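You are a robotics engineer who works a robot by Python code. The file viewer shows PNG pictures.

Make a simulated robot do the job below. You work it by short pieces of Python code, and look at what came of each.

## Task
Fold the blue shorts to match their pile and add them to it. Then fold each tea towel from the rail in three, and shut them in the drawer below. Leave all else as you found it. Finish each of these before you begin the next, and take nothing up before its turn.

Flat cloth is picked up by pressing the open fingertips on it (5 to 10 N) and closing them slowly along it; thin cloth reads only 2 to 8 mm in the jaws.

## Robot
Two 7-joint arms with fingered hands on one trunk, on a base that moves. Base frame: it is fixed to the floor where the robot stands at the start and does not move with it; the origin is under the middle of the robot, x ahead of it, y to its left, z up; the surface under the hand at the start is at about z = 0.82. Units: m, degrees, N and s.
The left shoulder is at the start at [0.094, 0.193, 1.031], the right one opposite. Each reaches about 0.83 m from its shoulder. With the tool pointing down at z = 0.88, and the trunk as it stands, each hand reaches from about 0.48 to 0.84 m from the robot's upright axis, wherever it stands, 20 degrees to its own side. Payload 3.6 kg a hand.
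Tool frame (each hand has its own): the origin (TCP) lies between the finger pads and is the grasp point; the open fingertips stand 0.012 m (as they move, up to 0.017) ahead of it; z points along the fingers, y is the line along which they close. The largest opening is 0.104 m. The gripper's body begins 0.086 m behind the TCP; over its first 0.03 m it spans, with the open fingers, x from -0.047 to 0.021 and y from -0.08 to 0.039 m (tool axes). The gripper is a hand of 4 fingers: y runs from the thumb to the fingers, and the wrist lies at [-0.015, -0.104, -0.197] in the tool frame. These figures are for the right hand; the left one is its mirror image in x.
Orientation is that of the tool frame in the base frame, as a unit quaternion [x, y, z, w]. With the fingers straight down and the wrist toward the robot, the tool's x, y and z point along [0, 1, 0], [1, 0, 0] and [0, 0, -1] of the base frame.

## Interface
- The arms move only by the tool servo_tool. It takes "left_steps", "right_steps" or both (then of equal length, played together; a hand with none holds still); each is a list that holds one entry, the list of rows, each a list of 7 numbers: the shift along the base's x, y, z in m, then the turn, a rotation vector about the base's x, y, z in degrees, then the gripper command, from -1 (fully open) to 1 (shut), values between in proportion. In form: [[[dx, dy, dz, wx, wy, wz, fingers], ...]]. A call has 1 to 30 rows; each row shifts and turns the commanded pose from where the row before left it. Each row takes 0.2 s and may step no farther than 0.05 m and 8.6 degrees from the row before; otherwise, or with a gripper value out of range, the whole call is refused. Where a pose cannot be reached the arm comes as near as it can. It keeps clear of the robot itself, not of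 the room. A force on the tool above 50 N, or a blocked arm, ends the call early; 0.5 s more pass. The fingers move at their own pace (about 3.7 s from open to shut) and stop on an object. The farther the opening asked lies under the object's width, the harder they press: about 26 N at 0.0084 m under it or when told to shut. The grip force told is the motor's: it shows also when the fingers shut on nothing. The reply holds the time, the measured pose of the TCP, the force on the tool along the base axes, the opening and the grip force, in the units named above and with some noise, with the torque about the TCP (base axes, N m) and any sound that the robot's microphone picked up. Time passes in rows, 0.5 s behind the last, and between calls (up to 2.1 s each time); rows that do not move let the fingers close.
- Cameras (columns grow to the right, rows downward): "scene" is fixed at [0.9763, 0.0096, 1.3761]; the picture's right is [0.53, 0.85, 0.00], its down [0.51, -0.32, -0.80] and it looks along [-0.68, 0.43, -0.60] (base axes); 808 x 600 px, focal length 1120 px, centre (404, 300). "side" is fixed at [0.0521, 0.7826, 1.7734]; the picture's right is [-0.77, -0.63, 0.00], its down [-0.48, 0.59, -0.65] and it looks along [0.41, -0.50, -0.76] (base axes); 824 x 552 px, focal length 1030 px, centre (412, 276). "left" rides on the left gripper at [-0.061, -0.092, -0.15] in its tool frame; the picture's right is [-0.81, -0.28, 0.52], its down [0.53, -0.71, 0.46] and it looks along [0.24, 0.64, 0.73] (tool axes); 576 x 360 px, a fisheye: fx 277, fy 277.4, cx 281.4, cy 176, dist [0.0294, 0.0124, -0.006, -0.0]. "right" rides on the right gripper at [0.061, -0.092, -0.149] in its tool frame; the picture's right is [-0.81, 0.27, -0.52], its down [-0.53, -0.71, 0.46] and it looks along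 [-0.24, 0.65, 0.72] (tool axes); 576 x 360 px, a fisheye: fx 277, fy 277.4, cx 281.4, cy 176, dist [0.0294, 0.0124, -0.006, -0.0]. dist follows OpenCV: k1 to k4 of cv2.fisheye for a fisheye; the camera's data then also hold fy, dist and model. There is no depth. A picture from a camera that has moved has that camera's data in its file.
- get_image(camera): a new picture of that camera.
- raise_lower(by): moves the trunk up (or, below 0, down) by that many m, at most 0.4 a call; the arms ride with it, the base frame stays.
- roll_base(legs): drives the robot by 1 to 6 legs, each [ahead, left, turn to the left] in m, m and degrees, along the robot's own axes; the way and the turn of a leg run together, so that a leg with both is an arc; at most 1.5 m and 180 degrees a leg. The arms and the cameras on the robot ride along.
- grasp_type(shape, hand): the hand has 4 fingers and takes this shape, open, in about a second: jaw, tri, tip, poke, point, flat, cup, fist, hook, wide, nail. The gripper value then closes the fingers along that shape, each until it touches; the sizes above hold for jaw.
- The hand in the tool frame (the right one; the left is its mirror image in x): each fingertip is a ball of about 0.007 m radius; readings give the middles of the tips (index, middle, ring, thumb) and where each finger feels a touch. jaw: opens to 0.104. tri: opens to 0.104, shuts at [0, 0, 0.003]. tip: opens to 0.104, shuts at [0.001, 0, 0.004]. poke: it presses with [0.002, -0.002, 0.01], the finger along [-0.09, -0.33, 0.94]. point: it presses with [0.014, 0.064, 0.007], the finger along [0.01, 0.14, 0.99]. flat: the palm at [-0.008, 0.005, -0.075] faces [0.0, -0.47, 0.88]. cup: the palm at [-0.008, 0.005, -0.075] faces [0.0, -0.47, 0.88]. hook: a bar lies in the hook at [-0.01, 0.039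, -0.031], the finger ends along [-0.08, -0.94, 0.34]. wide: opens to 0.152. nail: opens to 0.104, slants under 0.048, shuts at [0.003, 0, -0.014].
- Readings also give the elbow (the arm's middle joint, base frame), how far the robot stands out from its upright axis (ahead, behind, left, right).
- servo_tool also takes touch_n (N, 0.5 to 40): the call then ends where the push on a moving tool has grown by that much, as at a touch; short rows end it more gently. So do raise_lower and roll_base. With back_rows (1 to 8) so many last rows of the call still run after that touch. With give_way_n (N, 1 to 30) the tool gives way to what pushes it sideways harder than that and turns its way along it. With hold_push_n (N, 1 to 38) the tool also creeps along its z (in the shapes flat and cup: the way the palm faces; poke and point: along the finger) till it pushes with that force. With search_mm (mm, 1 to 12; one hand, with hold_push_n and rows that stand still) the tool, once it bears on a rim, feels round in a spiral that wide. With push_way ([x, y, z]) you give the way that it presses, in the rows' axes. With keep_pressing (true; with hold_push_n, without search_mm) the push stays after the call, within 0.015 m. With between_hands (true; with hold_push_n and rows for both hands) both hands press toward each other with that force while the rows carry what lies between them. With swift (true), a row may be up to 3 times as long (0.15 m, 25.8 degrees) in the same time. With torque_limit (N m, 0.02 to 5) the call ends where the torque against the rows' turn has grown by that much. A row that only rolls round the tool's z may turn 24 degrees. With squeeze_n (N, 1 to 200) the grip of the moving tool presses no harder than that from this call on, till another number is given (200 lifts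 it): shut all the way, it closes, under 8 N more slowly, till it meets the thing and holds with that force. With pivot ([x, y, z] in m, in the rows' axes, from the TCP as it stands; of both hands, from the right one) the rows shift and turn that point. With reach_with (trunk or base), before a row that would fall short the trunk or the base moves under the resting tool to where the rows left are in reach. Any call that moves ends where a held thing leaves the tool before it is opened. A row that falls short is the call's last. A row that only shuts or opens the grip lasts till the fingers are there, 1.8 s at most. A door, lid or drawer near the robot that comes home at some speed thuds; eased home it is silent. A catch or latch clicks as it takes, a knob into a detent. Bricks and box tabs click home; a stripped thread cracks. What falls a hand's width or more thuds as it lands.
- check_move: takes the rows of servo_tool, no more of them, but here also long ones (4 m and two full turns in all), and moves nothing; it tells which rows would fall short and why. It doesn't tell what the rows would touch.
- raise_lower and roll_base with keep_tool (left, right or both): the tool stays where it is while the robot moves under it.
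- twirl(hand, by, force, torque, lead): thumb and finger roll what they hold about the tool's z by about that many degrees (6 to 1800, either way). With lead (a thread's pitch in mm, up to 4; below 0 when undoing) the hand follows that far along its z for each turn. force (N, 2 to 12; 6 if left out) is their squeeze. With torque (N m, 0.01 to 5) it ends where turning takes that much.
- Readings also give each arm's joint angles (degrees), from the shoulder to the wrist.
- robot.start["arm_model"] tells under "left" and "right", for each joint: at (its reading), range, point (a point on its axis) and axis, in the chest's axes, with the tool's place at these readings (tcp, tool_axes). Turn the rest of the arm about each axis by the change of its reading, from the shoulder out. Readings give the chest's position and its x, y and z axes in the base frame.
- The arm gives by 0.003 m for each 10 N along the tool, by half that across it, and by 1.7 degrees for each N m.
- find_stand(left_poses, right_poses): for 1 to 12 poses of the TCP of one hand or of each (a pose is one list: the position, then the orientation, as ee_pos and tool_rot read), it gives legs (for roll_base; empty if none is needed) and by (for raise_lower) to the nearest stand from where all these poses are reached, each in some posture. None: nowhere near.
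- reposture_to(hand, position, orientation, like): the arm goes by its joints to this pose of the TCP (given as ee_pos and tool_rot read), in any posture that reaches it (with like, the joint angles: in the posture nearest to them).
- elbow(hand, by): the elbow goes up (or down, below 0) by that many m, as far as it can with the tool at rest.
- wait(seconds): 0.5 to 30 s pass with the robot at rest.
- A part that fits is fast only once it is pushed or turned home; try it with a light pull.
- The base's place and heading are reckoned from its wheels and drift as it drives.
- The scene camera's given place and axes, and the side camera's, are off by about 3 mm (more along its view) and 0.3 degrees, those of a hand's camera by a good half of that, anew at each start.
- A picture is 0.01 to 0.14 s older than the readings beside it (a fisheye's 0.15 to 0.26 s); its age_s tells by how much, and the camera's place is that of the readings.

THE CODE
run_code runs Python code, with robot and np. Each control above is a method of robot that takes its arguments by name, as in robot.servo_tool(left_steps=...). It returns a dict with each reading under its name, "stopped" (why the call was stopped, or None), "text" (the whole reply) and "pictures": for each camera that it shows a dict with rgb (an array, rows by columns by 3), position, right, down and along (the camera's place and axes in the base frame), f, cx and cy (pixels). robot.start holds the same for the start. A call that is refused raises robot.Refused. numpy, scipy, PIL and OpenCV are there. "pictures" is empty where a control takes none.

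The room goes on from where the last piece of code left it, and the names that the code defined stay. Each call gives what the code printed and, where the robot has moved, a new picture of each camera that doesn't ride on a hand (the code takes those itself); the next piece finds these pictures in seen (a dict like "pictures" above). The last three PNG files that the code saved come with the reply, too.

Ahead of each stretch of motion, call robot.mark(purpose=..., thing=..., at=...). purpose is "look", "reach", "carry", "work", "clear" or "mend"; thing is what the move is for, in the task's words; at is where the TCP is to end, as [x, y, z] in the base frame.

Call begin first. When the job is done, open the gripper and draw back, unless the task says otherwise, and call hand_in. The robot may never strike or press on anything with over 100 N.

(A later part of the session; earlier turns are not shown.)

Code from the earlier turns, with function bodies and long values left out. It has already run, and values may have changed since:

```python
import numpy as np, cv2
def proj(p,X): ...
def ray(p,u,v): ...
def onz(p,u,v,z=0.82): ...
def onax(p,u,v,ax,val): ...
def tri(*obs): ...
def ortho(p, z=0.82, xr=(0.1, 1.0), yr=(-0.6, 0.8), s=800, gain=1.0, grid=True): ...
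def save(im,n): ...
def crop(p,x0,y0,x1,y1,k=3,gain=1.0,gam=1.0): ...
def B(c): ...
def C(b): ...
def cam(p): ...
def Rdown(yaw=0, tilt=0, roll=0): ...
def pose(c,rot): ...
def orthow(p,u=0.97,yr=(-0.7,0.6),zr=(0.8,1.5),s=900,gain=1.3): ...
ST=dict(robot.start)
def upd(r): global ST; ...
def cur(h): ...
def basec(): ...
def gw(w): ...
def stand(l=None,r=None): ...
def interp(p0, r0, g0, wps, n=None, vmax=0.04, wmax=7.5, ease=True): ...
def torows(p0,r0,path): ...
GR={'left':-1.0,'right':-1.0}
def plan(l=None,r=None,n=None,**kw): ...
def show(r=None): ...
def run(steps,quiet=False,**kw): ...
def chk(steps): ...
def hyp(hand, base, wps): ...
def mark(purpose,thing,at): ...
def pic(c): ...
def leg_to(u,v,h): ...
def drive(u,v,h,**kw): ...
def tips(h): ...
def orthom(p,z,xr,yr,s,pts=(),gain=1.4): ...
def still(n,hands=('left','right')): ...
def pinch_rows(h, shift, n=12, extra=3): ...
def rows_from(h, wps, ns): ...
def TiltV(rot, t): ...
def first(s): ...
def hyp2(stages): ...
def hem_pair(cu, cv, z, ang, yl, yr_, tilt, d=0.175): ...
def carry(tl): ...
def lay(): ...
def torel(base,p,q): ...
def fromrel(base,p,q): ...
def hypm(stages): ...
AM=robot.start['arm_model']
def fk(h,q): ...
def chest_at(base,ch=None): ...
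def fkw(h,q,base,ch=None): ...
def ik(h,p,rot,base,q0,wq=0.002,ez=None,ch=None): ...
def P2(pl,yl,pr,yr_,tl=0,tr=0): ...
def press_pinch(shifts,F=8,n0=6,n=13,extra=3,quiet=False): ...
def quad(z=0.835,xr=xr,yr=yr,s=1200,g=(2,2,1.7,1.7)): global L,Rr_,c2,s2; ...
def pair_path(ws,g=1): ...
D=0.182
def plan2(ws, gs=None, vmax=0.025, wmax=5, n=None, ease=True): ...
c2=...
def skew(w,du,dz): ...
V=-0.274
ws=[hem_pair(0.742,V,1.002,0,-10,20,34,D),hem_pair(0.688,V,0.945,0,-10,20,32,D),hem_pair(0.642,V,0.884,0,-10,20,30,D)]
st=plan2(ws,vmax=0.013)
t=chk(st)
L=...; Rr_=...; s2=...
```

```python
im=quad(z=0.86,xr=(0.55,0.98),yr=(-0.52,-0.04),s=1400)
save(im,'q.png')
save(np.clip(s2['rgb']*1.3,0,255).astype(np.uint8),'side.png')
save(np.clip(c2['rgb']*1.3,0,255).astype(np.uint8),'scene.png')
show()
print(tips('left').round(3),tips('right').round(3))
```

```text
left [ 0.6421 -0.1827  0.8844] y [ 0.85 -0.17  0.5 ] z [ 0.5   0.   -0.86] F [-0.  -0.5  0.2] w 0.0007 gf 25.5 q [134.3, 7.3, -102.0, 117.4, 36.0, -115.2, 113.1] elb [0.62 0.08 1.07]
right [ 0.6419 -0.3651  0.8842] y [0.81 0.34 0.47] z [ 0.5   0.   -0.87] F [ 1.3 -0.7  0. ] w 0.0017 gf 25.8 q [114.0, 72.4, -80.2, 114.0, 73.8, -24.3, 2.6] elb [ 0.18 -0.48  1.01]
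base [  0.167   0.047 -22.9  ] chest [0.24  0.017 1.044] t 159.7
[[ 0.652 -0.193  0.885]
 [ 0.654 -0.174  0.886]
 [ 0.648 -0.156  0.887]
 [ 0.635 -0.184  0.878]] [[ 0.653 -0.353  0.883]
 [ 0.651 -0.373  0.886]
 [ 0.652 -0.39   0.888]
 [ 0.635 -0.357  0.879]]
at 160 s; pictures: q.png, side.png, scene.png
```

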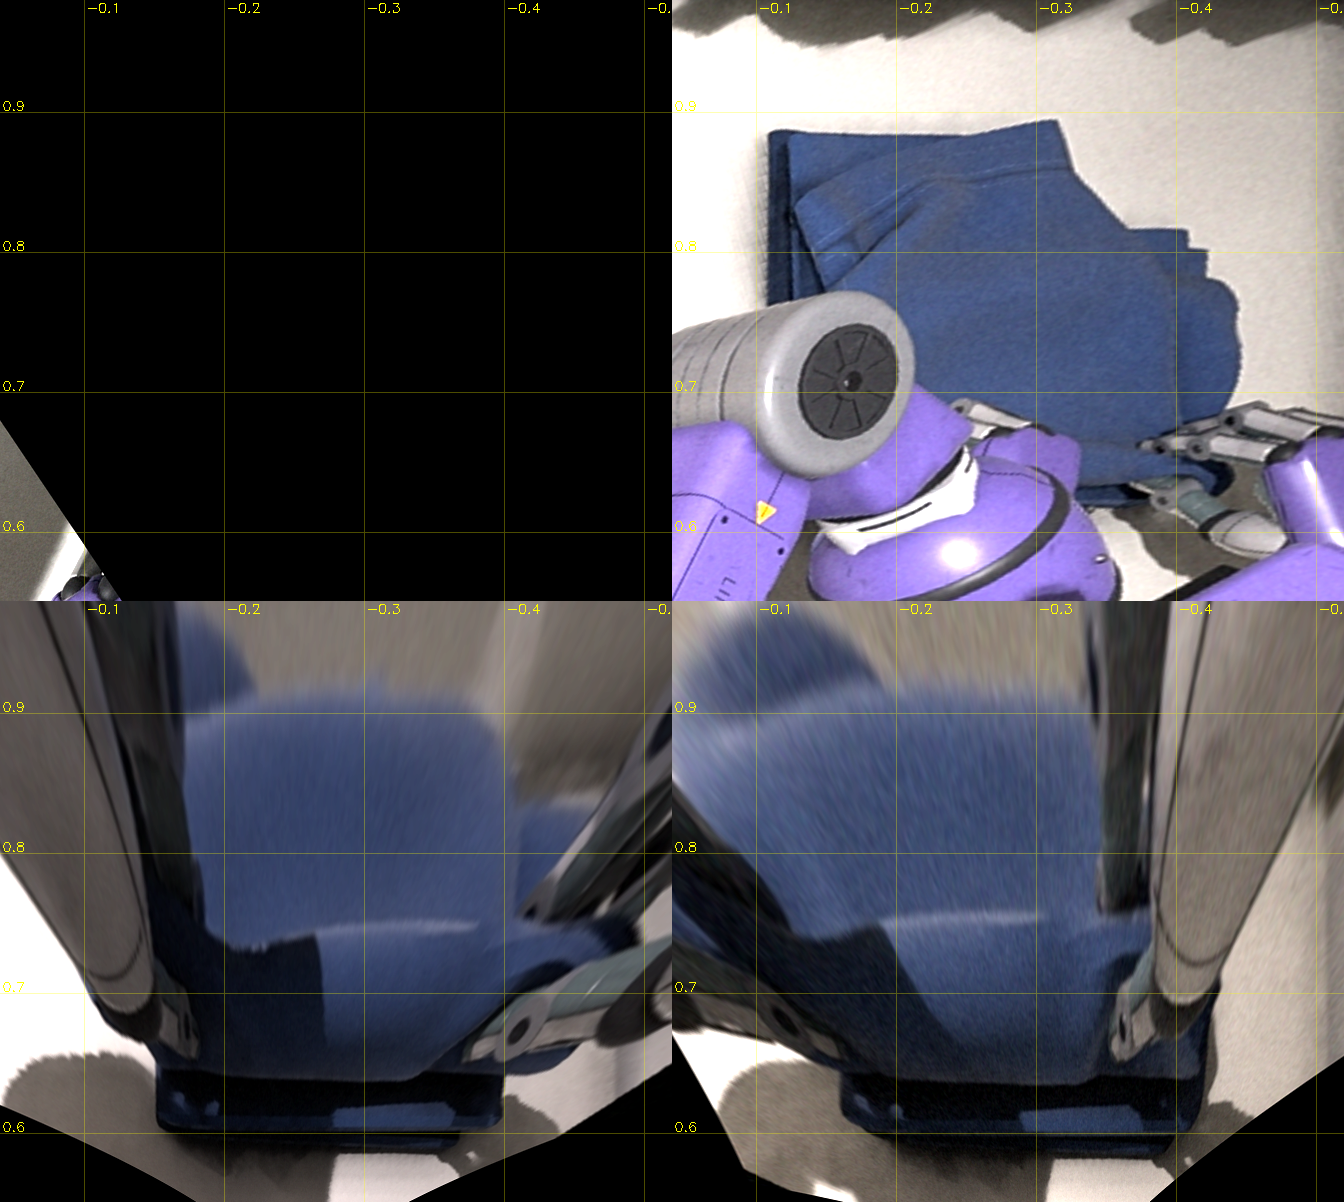

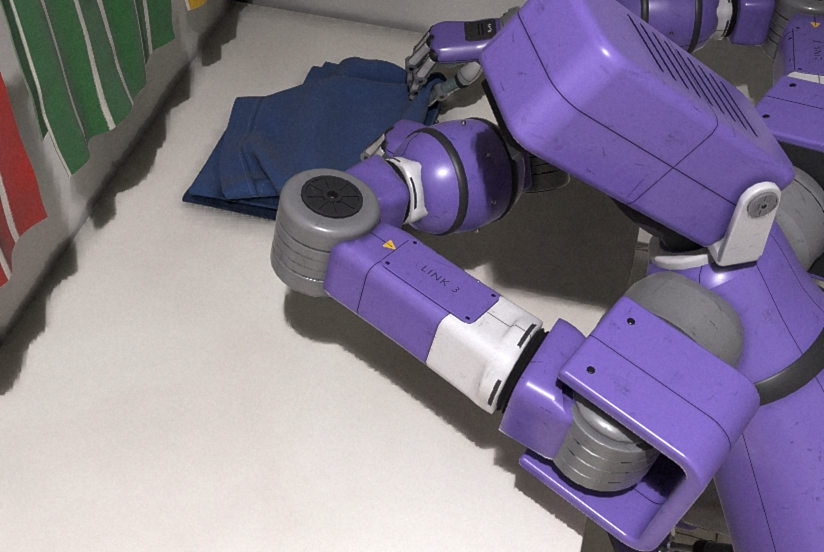

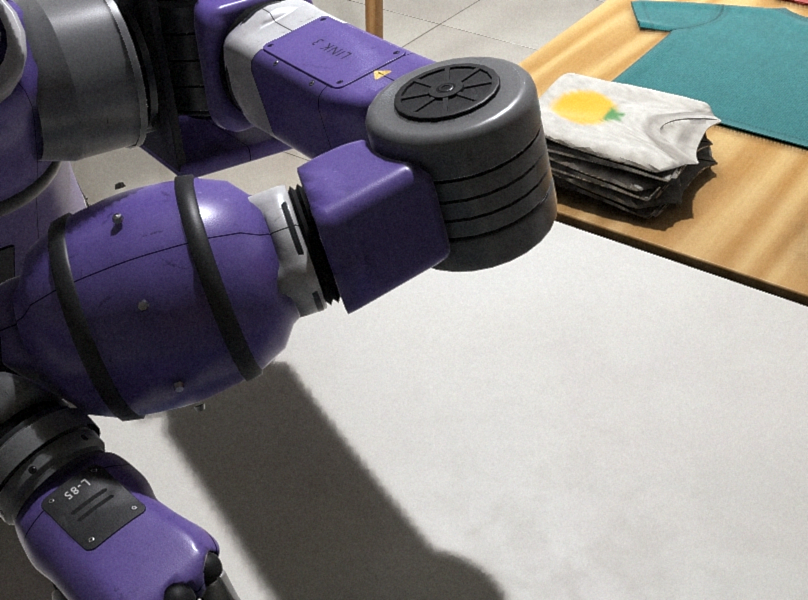

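```python
pl,ql=cur('left'); pr,qr=cur('right')
a=hem_pair(0.640,-0.274,0.876,0,-10,20,30,0.182)
b=hem_pair(0.615,-0.274,0.925,0,-10,20,22,0.182)
c=hem_pair(0.63,-0.274,0.99,0,-10,20,10,0.182)
gO=gw(0.035)
st={'left_steps':rows_from('left',[(a[0],a[1],1),(a[0],a[1],gO),(a[0],a[1],gO),(b[0],b[1],gO),(c[0],c[1],gw(0.05))],[2,5,2,5,5]),
    'right_steps':rows_from('right',[(a[2],a[3],1),(a[2],a[3],gO),(a[2],a[3],gO),(b[2],b[3],gO),(c[2],c[3],gw(0.05))],[2,5,2,5,5])}
chk(st)
import inspect
```

```text
check: every row is in reach
left fingertips at the last pose, as now bent (base frame): [[0.661, 0.084, 0.986], [0.656, 0.101, 0.987], [0.644, 0.116, 0.99], [0.642, 0.084, 0.986]]
right fingertips at the last pose, as now bent (base frame): [[0.727, -0.063, 0.985], [0.735, -0.081, 0.988], [0.744, -0.096, 0.991], [0.713, -0.074, 0.987]]
at 160 s; pictures: scene, side
```

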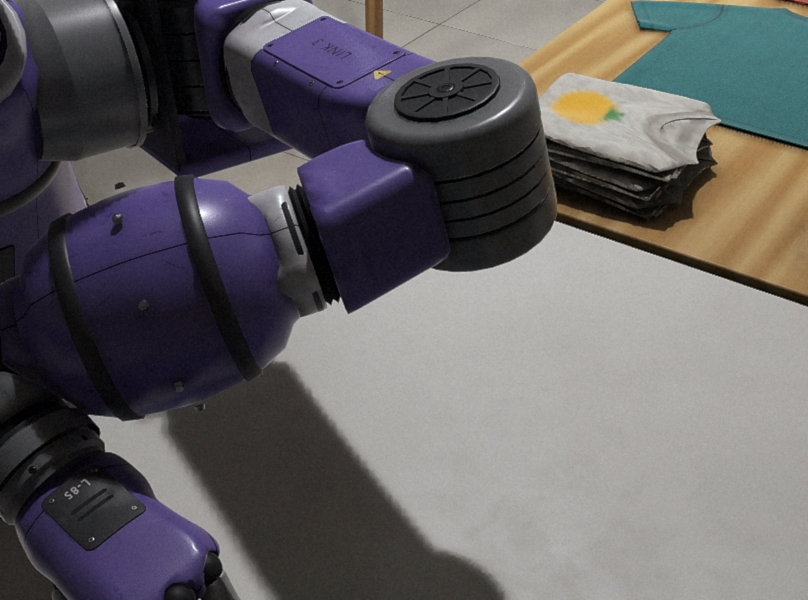

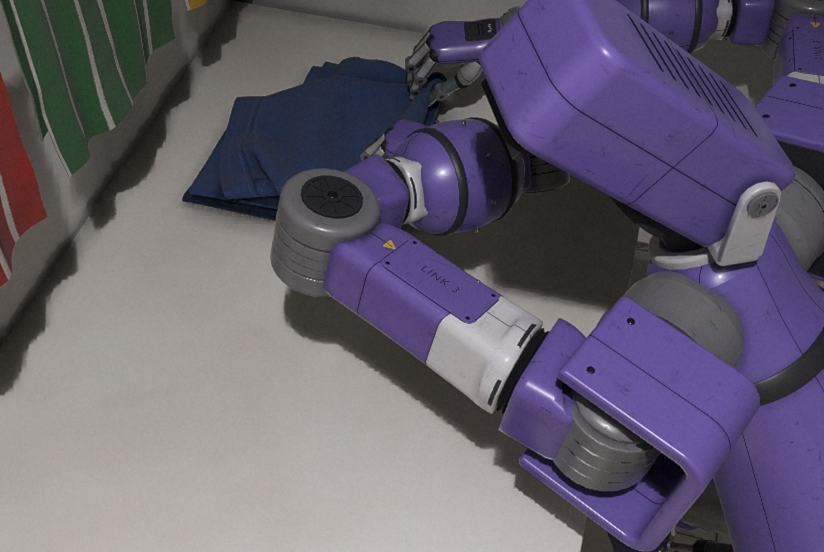

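```python
bs=basec()
for nm,w in (('a',a),('b',b),('c',c)):
    print(nm,ik('left',w[0],w[1],bs,ST['left_joint angles']),ik('right',w[2],w[3],bs,ST['right_joint angles']))
print(AM['left']['range'],AM['right']['range'])
```

```text
a (array([ 134.,    7., -103.,  117.,   36., -115.,  114.]), 0.0, array([0.62, 0.08, 1.07]), array([ 0.45, -0.15,  1.  ])) (array([113.,  72., -80., 114.,  72., -24.,   3.]), 0.0, array([ 0.18, -0.48,  1.01]), array([ 0.46, -0.41,  1.  ]))
b (array([ 139.,    8.,  -93.,  118.,   50., -115.,  111.]), 0.0, array([0.62, 0.08, 1.1 ]), array([ 0.45, -0.15,  1.07])) (array([122.,  73., -77., 115.,  86., -41.,  -1.]), 0.0, array([ 0.18, -0.48,  1.03]), array([ 0.45, -0.41,  1.07]))
c (array([ 141.,   12.,  -79.,  108.,   61., -113.,   97.]), 0.0, array([0.62, 0.11, 1.11]), array([ 0.5 , -0.15,  1.17])) (array([134.,  60., -75., 100.,  96., -64.,  -3.]), 0.0, array([ 0.24, -0.47,  1.06]), array([ 0.5 , -0.41,  1.17]))
[[-66.0, 170.0], [-23.0, 147.0], [-147.0, 147.0], [2.0, 144.0], [-164.0, 164.0], [-115.0, 115.0], [-172.0, 172.0]] [[-66.0, 170.0], [-23.0, 147.0], [-147.0, 147.0], [2.0, 144.0], [-164.0, 164.0], [-115.0, 115.0], [-172.0, 172.0]]
at 160 s; pictures: none, as the robot has not moved
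```

```python
mark('clear','blue shorts',c[0])
r=run(st)
im=quad(z=0.86,xr=(0.55,0.98),yr=(-0.52,-0.04),s=1400)
save(im,'q.png')
save(np.hstack([np.clip(L['rgb']*1.7,0,255),np.clip(Rr_['rgb']*1.7,0,255)]).astype(np.uint8),'h.png')
```

```text
left joints allow a turn about the tool's z of [200.0, -100.0]
   right joints allow a turn about the tool's z of [190.0, -110.0]
left [ 0.6292 -0.1835  0.9892] y [ 0.97 -0.17  0.17] z [ 0.17  0.   -0.98] F [-0.3 -0.3 -0.2] w 0.0497 gf 0.1 q [150.8, 12.9, -89.3, 107.9, 69.7, -102.9, 102.0] elb [0.61 0.12 1.16]
right [ 0.6293 -0.3648  0.9898] y [0.92 0.34 0.17] z [ 0.18  0.   -0.98] F [ 0.7 -0.5 -0.3] w 0.0494 gf 0.0 q [133.9, 61.2, -75.1, 100.7, 96.4, -63.8, -2.7] elb [ 0.24 -0.47  1.06]
base [  0.167   0.047 -22.9  ] chest [0.24  0.016 1.044] t 165.5
at 166 s; pictures: scene, side, q.png, h.png
```

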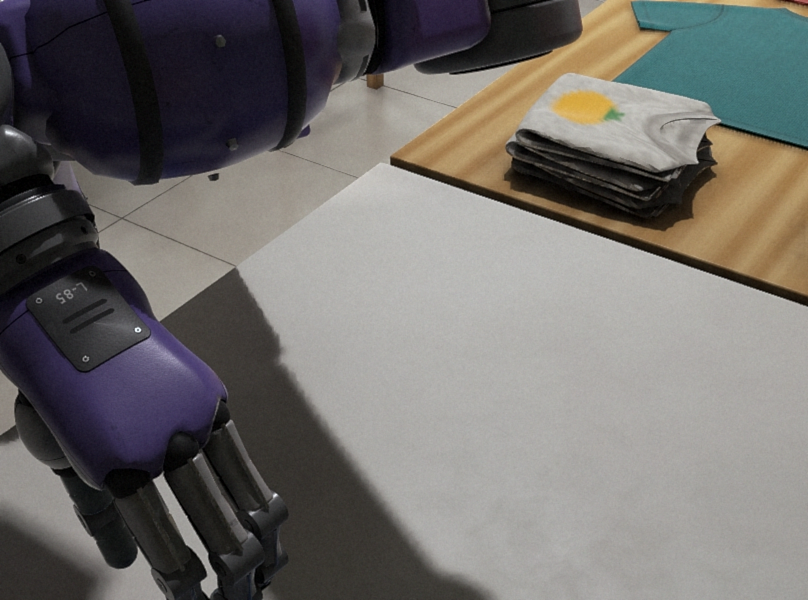

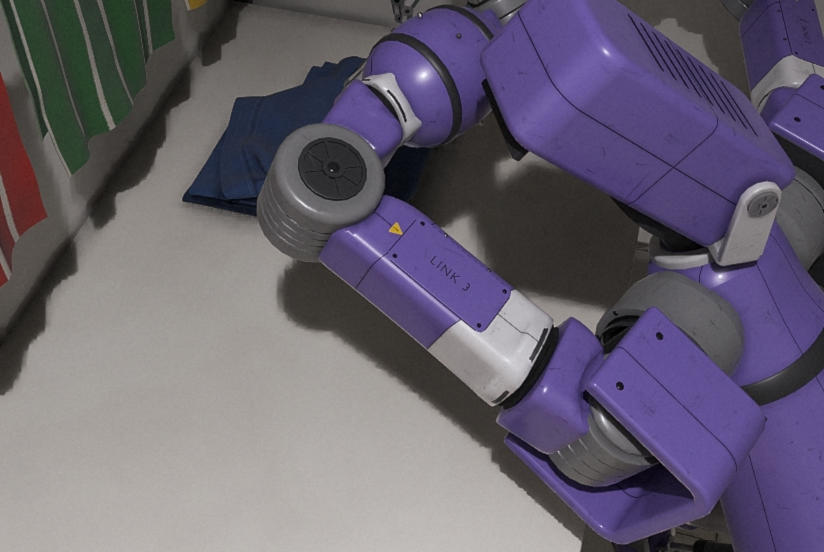

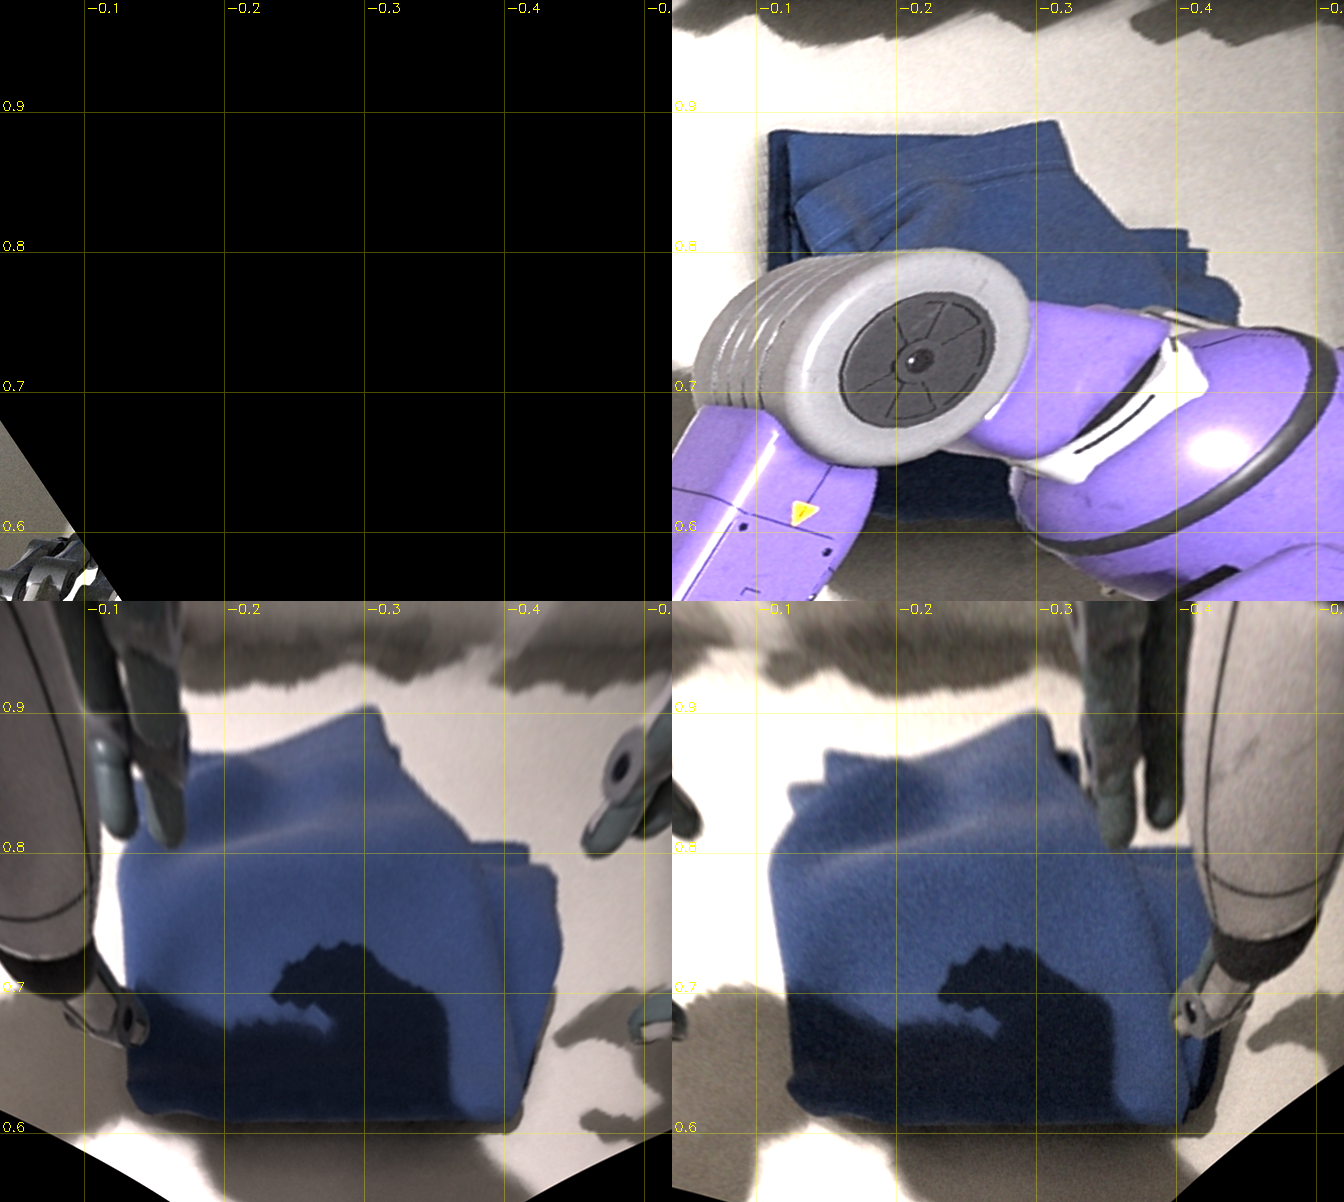

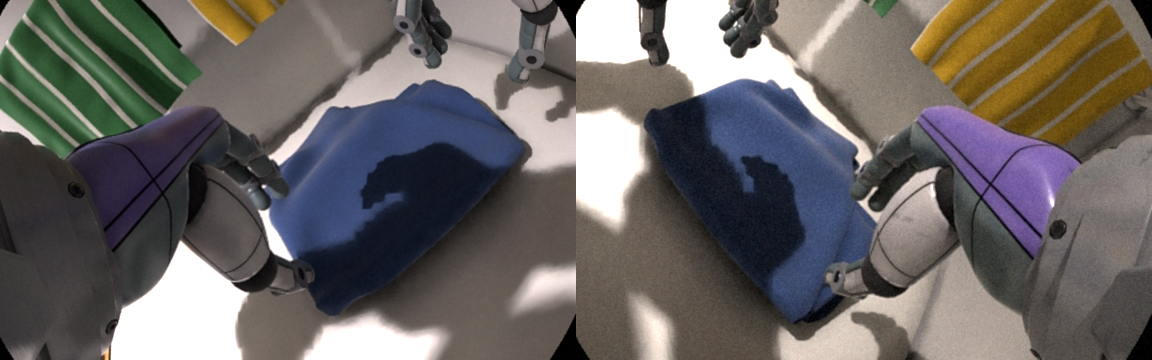

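```python
save(crop(L,240,50,560,330,4,1.9),'a.png')
save(crop(Rr_,50,50,340,340,4,1.9),'b.png')
save(crop(s2,170,40,450,240,4,2.3),'c.png')
print(L['position'],Rr_['position'])
```

```text
[ 0.50314824 -0.22729994  1.1189    ] [ 0.49564306 -0.33856683  1.1177    ]
at 166 s; pictures: a.png, b.png, c.png
```

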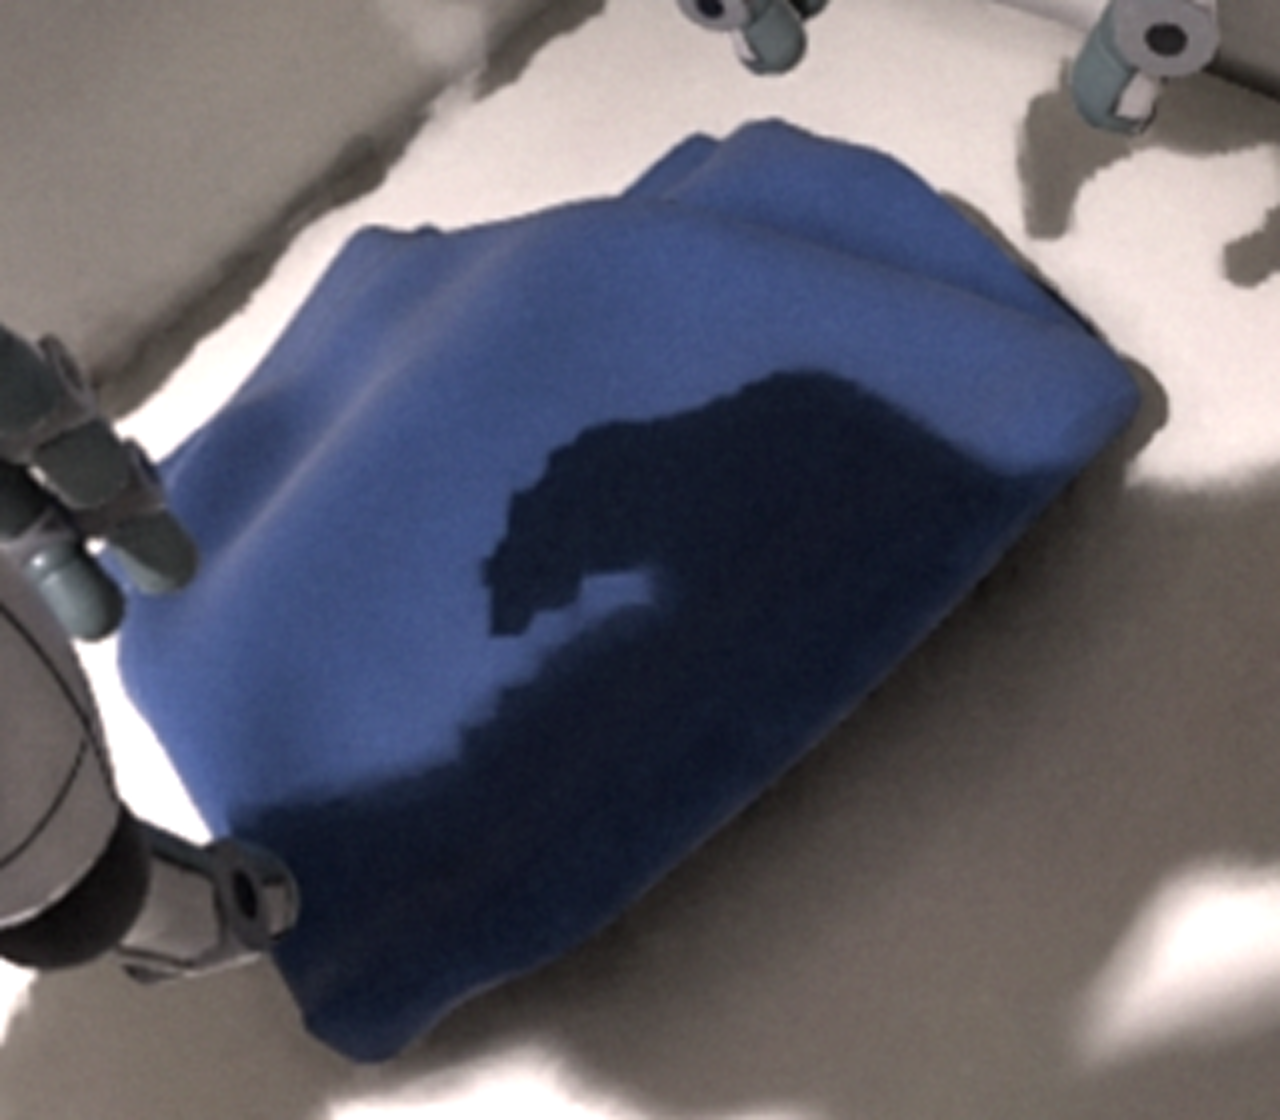

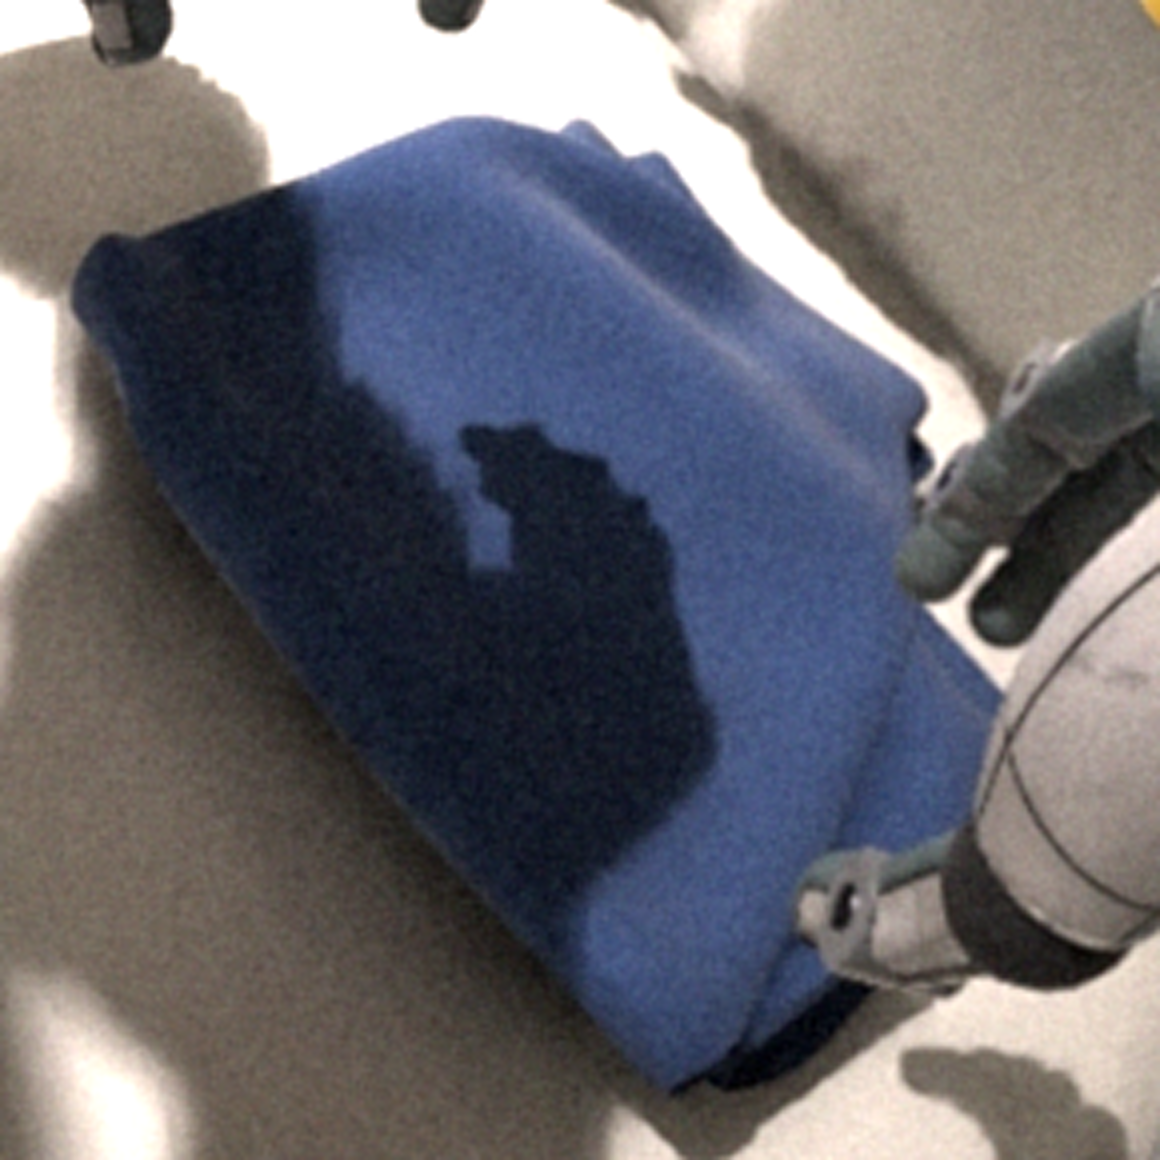

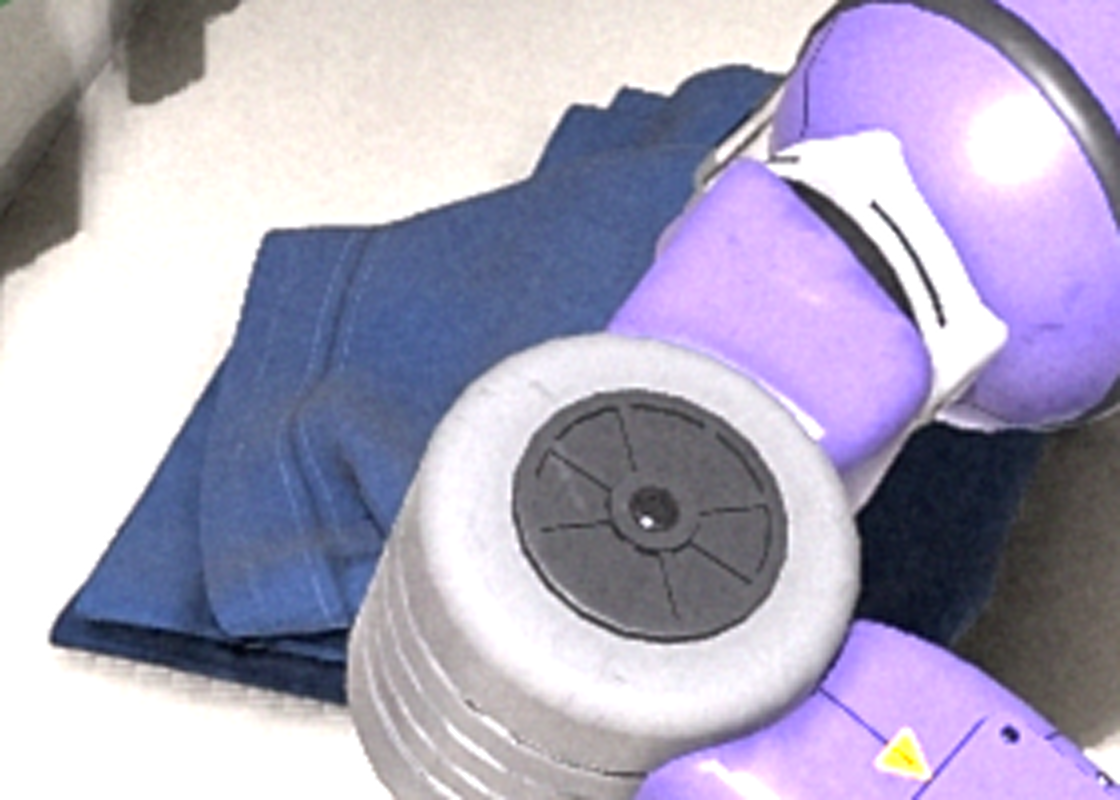

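```python
print('waist left',tri((s2,226.3,198.8),(Rr_,195,80.5)))
print('hump',tri((L,270,213),(Rr_,167.5,79.5)))
print('waist right',tri((s2,237,98),(L,331.3,107.5),(Rr_,280.5,148.8)))
print('near left',tri((L,317,306),(Rr_,79,109)),tri((L,333,315),(Rr_,68.5,124)))
print('near right',tri((L,524,149),(Rr_,217,323)))
print('pile far left',tri((s2,189,193),(Rr_,214,88.5)))
print('hem right',tri((s2,326,62),(L,433,80)), 'pile hem',tri((s2,313,66.5),(L,414,83.5)))
A1=(L,Rr_,s2)
```

```text
waist left (array([ 0.8354, -0.1283,  0.8618]), [[-1.7, -2.5], [-2.1, 0.8]])
hump (array([ 0.7533, -0.1428,  0.896 ]), [[0.9, 1.1], [1.0, -0.9]])
waist right (array([ 0.8887, -0.3058,  0.8663]), [[0.1, 0.1], [0.3, 0.2], [0.3, -0.3]])
near left (array([ 0.627 , -0.1373,  0.8755]), [[-0.4, -0.6], [-0.6, 0.3]]) (array([ 0.6123, -0.1445,  0.8654]), [[0.1, 0.2], [0.2, -0.1]])
near right (array([ 0.6095, -0.4059,  0.8565]), [[0.9, 0.9], [1.0, -0.9]])
pile far left (array([ 0.8923, -0.1398,  0.8431]), [[-0.4, -0.7], [-0.5, 0.2]])
hem right (array([ 0.8156, -0.4616,  0.8275]), [[-0.0, -0.4], [0.0, 0.3]]) pile hem (array([ 0.8234, -0.4286,  0.8423]), [[-0.1, -0.4], [0.0, 0.3]])
at 166 s; pictures: none, as the robot has not moved
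```

```python
for yw,tl in ((15,-10),(0,-10),(15,0),(0,0),(-10,-10)):
    p1=np.array([0.826,-0.163,0.88]); p2=np.array([0.882,-0.17,0.862])
    print(yw,tl,hyp('left',basec(),[((0.75,-0.17,0.95),Rdown(yw/2,0)),(p1,Rdown(yw,tl)),(p2,Rdown(yw-15,tl))])[:200].split('\n')[0])
    print('   ',ik('left',p1,Rdown(yw,tl),basec(),ST['left_joint angles']),ik('left',p2,Rdown(yw-15,tl),basec(),ST['left_joint angles']))
```

```text
15 -10 every row is in reach
    (array([134.,  10., -93.,  56.,  71., -90.,  83.]), 0.0, array([0.62, 0.09, 1.07]), array([ 0.76, -0.17,  1.09])) (array([131.,   2., -90.,  30.,  71., -77.,  53.]), 0.0, array([0.61, 0.05, 1.05]), array([ 0.81, -0.16,  1.07]))
0 -10 every row is in reach
    (array([134.,  14., -92.,  61.,  71., -84.,  70.]), 0.0, array([0.63, 0.11, 1.07]), array([ 0.76, -0.15,  1.09])) (array([130.,   6., -88.,  35.,  74., -73.,  38.]), 0.0, array([0.62, 0.07, 1.05]), array([ 0.82, -0.14,  1.07]))
15 0 every row is in reach
    (array([136.,  11., -98.,  65.,  64., -90.,  92.]), 0.0, array([0.63, 0.1 , 1.08]), array([ 0.72, -0.18,  1.08])) (array([132.,  10., -97.,  52.,  64., -74.,  69.]), 0.0, array([0.63, 0.09, 1.06]), array([ 0.78, -0.16,  1.06]))
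0 0 every row is in reach
    (array([136.,  17., -97.,  72.,  64., -82.,  81.]), 0.0, array([0.63, 0.13, 1.08]), array([ 0.72, -0.15,  1.08])) (array([132.,  15., -95.,  57.,  66., -67.,  55.]), 0.0, array([0.63, 0.12, 1.06]), array([ 0.78, -0.13,  1.06]))
-10 -10 every row is in reach
    (array([134.,  16., -91.,  62.,  72., -80.,  61.]), 0.0, array([0.63, 0.12, 1.07]), array([ 0.76, -0.14,  1.09])) (array([129.,   7., -86.,  35.,  76., -71.,  27.]), 0.0, array([0.62, 0.08, 1.05]), array([ 0.83, -0.13,  1.07]))
at 166 s; pictures: scene, side
```

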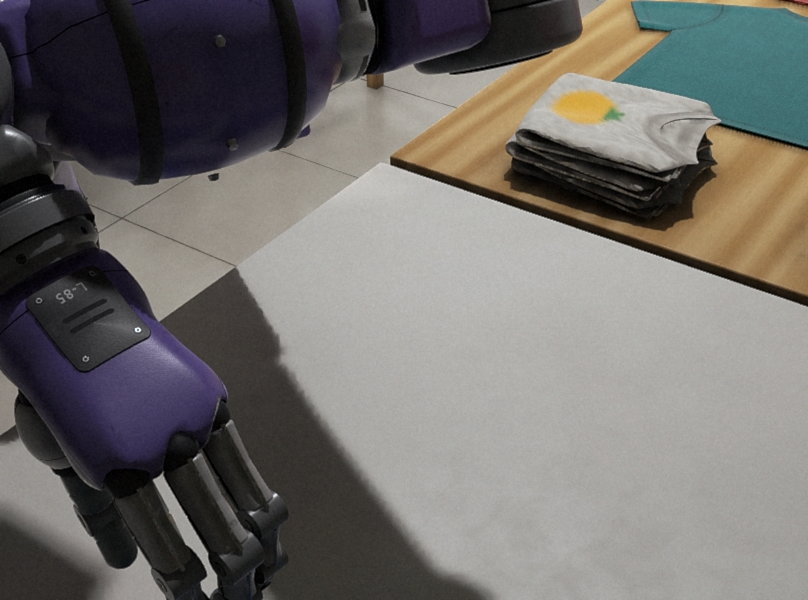

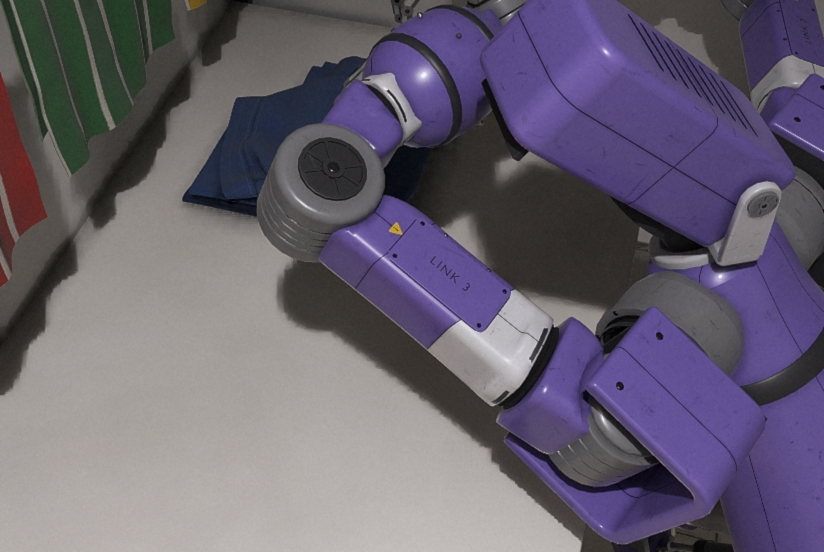

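```python
p1=np.array([0.828,-0.163,0.885])
mark('reach','blue shorts',p1)
st=plan(l=[((0.79,-0.168,0.955),Rdown(8,-3),gw(0.015)),(p1,Rdown(15,-8),gw(0.005))],vmax=0.022)
chk(st); r=run(st)
im=quad(z=0.86,xr=(0.6,0.98),yr=(-0.42,-0.04),s=1600)
save(im,'q.png')
save(np.hstack([np.clip(L['rgb']*1.7,0,255),np.clip(Rr_['rgb']*1.7,0,255)]).astype(np.uint8),'h.png')
print(tips('left').round(3))
```

```text
check: every row is in reach
left fingertips at the last pose, as now bent (base frame): [[0.85, 0.203, 0.877], [0.839, 0.216, 0.877], [0.83, 0.231, 0.88], [0.796, 0.167, 0.887]]
   left joints allow a turn about the tool's z of [110.0, -20.0]
left [ 0.8283 -0.1632  0.8846] y [ 0.96  0.26 -0.14] z [-0.14 -0.04 -0.99] F [-0.1  0.1 -0.4] w 0.0041 gf 0.1 q [135.3, 9.9, -94.5, 57.0, 70.3, -89.4, 84.4] elb [0.62 0.09 1.08]
right [ 0.6294 -0.3647  0.9898] y [0.92 0.34 0.17] z [ 0.18 -0.   -0.98] F [ 0.5 -0.2 -0.2] w 0.0494 gf 0.1 q [134.0, 61.3, -75.1, 100.7, 96.4, -63.8, -2.7] elb [ 0.24 -0.47  1.06]
base [  0.167   0.047 -22.9  ] chest [0.24  0.017 1.043] t 169.2
[[ 0.837 -0.167  0.88 ]
 [ 0.835 -0.151  0.879]
 [ 0.831 -0.134  0.882]
 [ 0.819 -0.166  0.883]]
at 169 s; pictures: scene, side, q.png, h.png
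```

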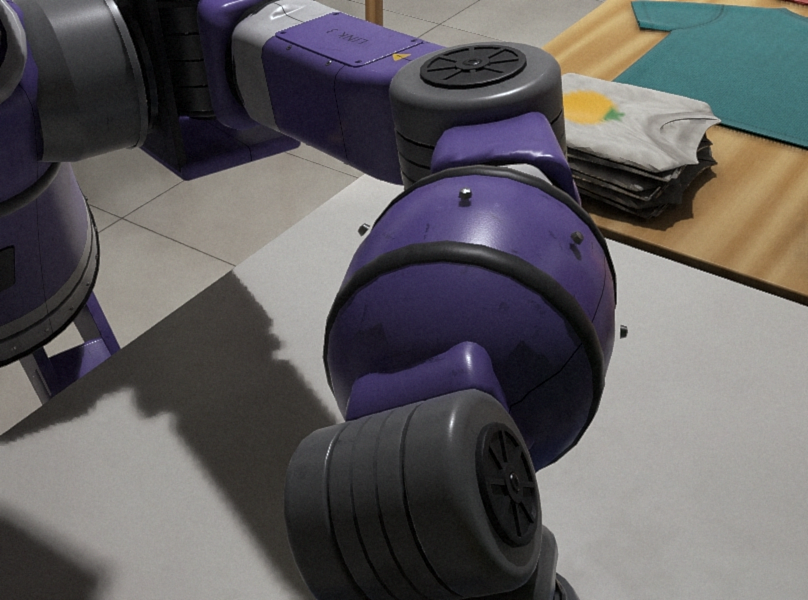

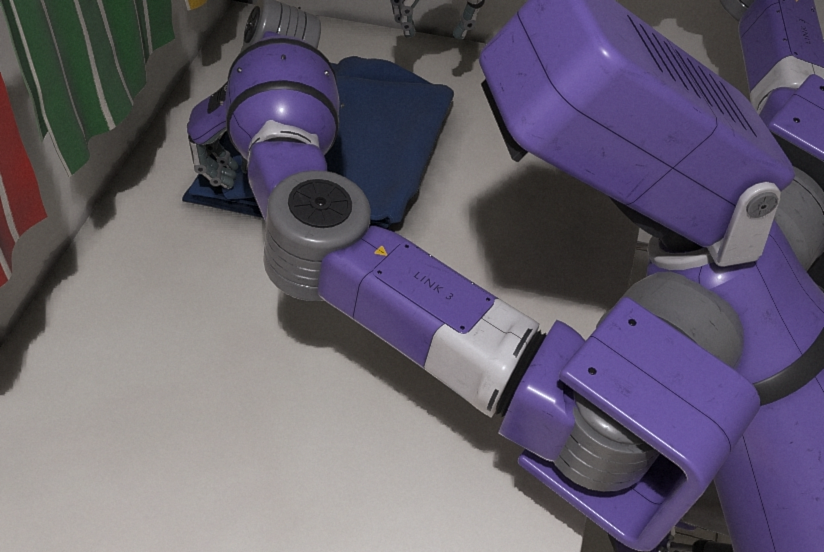

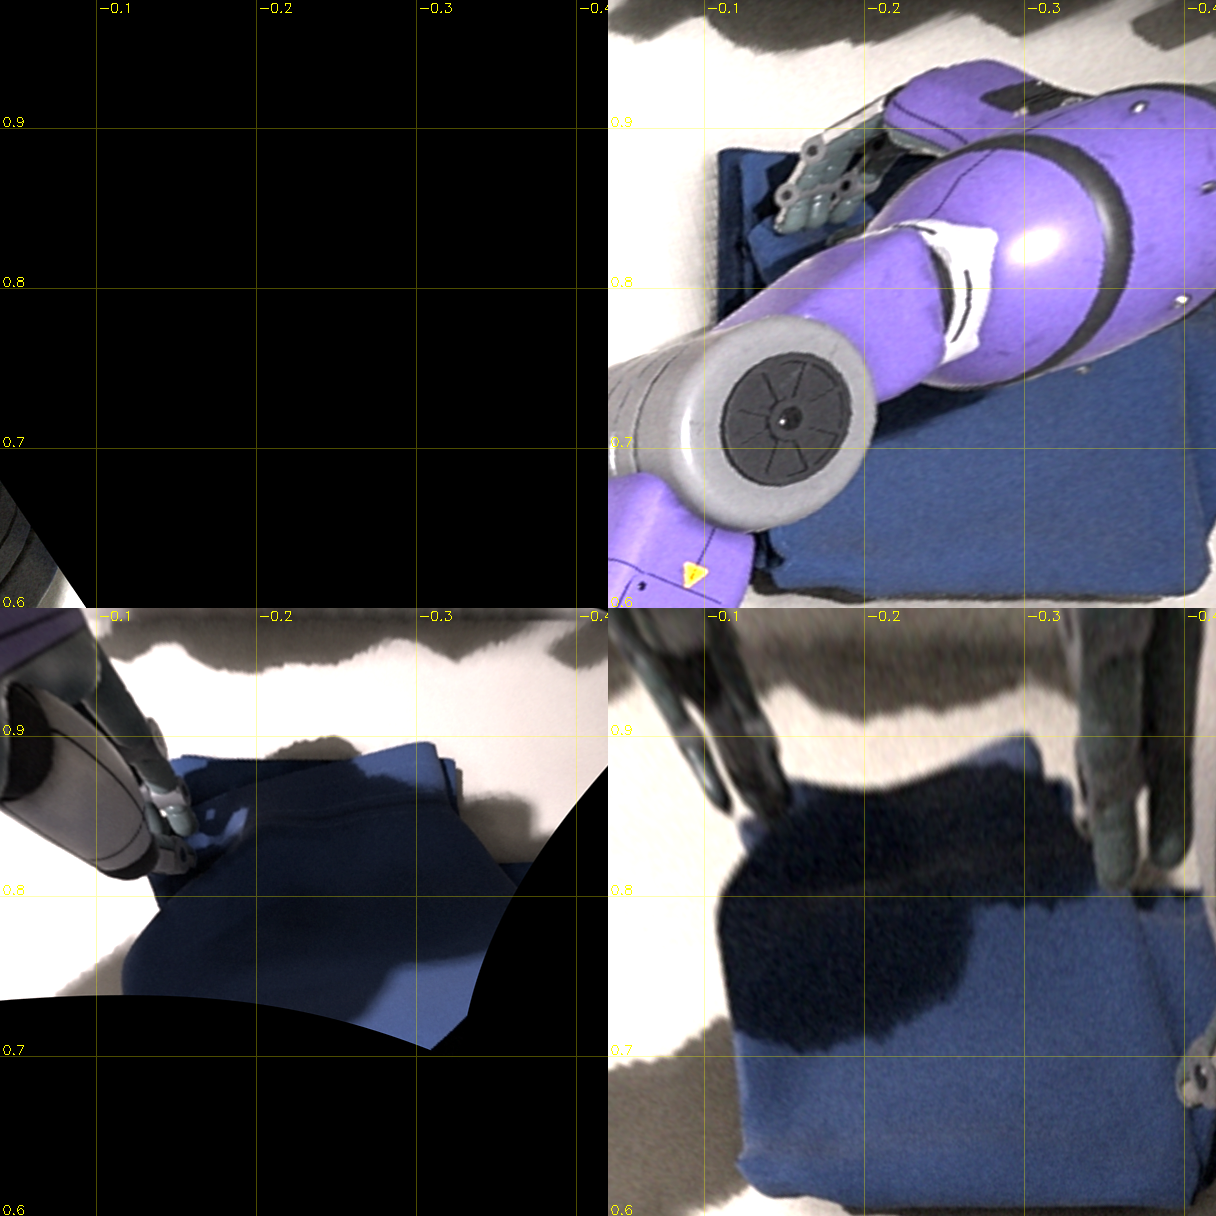

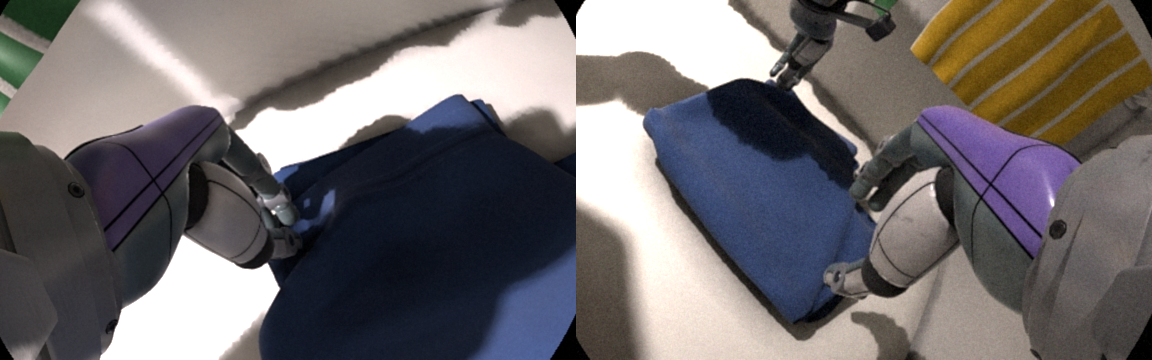

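```python
mark('work','blue shorts',(0.876,-0.17,0.862))
g=GR['left']
r=run({'left_steps':[[[0,0,-0.004,0,0,0,g]]*3+[[0,0,-0.002,0,0,0,g]]*12]},touch_n=2)
p0,q0=cur('left')
rows=[(B(np.array([0.003,-0.0004,0])).tolist()+[0,0,-0.7,g])]*9
r=run({'left_steps':[rows]},hold_push_n=2.5)
im=quad(z=0.86,xr=(0.6,0.98),yr=(-0.42,-0.04),s=1600)
save(im,'q.png')
print(tips('left').round(3))
```

```text
STOPPED: stopped in row 7 (left hand): the force on the tool changed by as much as was asked; the commanded pose now lies on the row's line, as far along as the tool got
   left joints allow a turn about the tool's z of [110.0, -30.0]
   stopped in row 7 (left hand) the force on the tool changed by as much as was asked; the commanded pose now lies on the row's line, as far along as the tool got
left [ 0.8278 -0.1632  0.87  ] y [ 0.96  0.26 -0.14] z [-0.14 -0.04 -0.99] F [-0.4 -0.1  1.3] w 0.0062 gf 0.0 q [133.8, 10.2, -94.6, 57.8, 69.2, -88.6, 85.4] elb [0.63 0.09 1.07]
right [ 0.6291 -0.3647  0.9898] y [0.92 0.34 0.17] z [ 0.18 -0.   -0.98] F [ 0.5 -0.1  0. ] w 0.0494 gf 0.0 q [134.0, 61.3, -75.1, 100.7, 96.4, -63.8, -2.7] elb [ 0.24 -0.47  1.06]
base [  0.167   0.047 -22.9  ] chest [0.24  0.017 1.043] t 171.1
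   left joints allow a turn about the tool's z of [90.0, -20.0]
left [ 0.8531 -0.1659  0.866 ] y [ 0.98  0.15 -0.15] z [-0.15 -0.02 -0.99] F [-1.8  0.6  2.4] w 0.0 gf 0.5 q [132.4, 8.1, -93.6, 48.8, 69.1, -83.3, 73.2] elb [0.62 0.08 1.06]
right [ 0.629  -0.3646  0.9898] y [0.92 0.34 0.17] z [ 0.18 -0.   -0.98] F [ 0.7 -0.3  0. ] w 0.0494 gf 0.1 q [134.0, 61.3, -75.1, 100.7, 96.4, -63.8, -2.7] elb [ 0.24 -0.47  1.06]
base [  0.167   0.047 -22.9  ] chest [0.24  0.017 1.043] t 173.3
[[ 0.858 -0.17   0.862]
 [ 0.857 -0.154  0.862]
 [ 0.852 -0.139  0.865]
 [ 0.842 -0.166  0.865]]
at 173 s; pictures: scene, side, q.png
```

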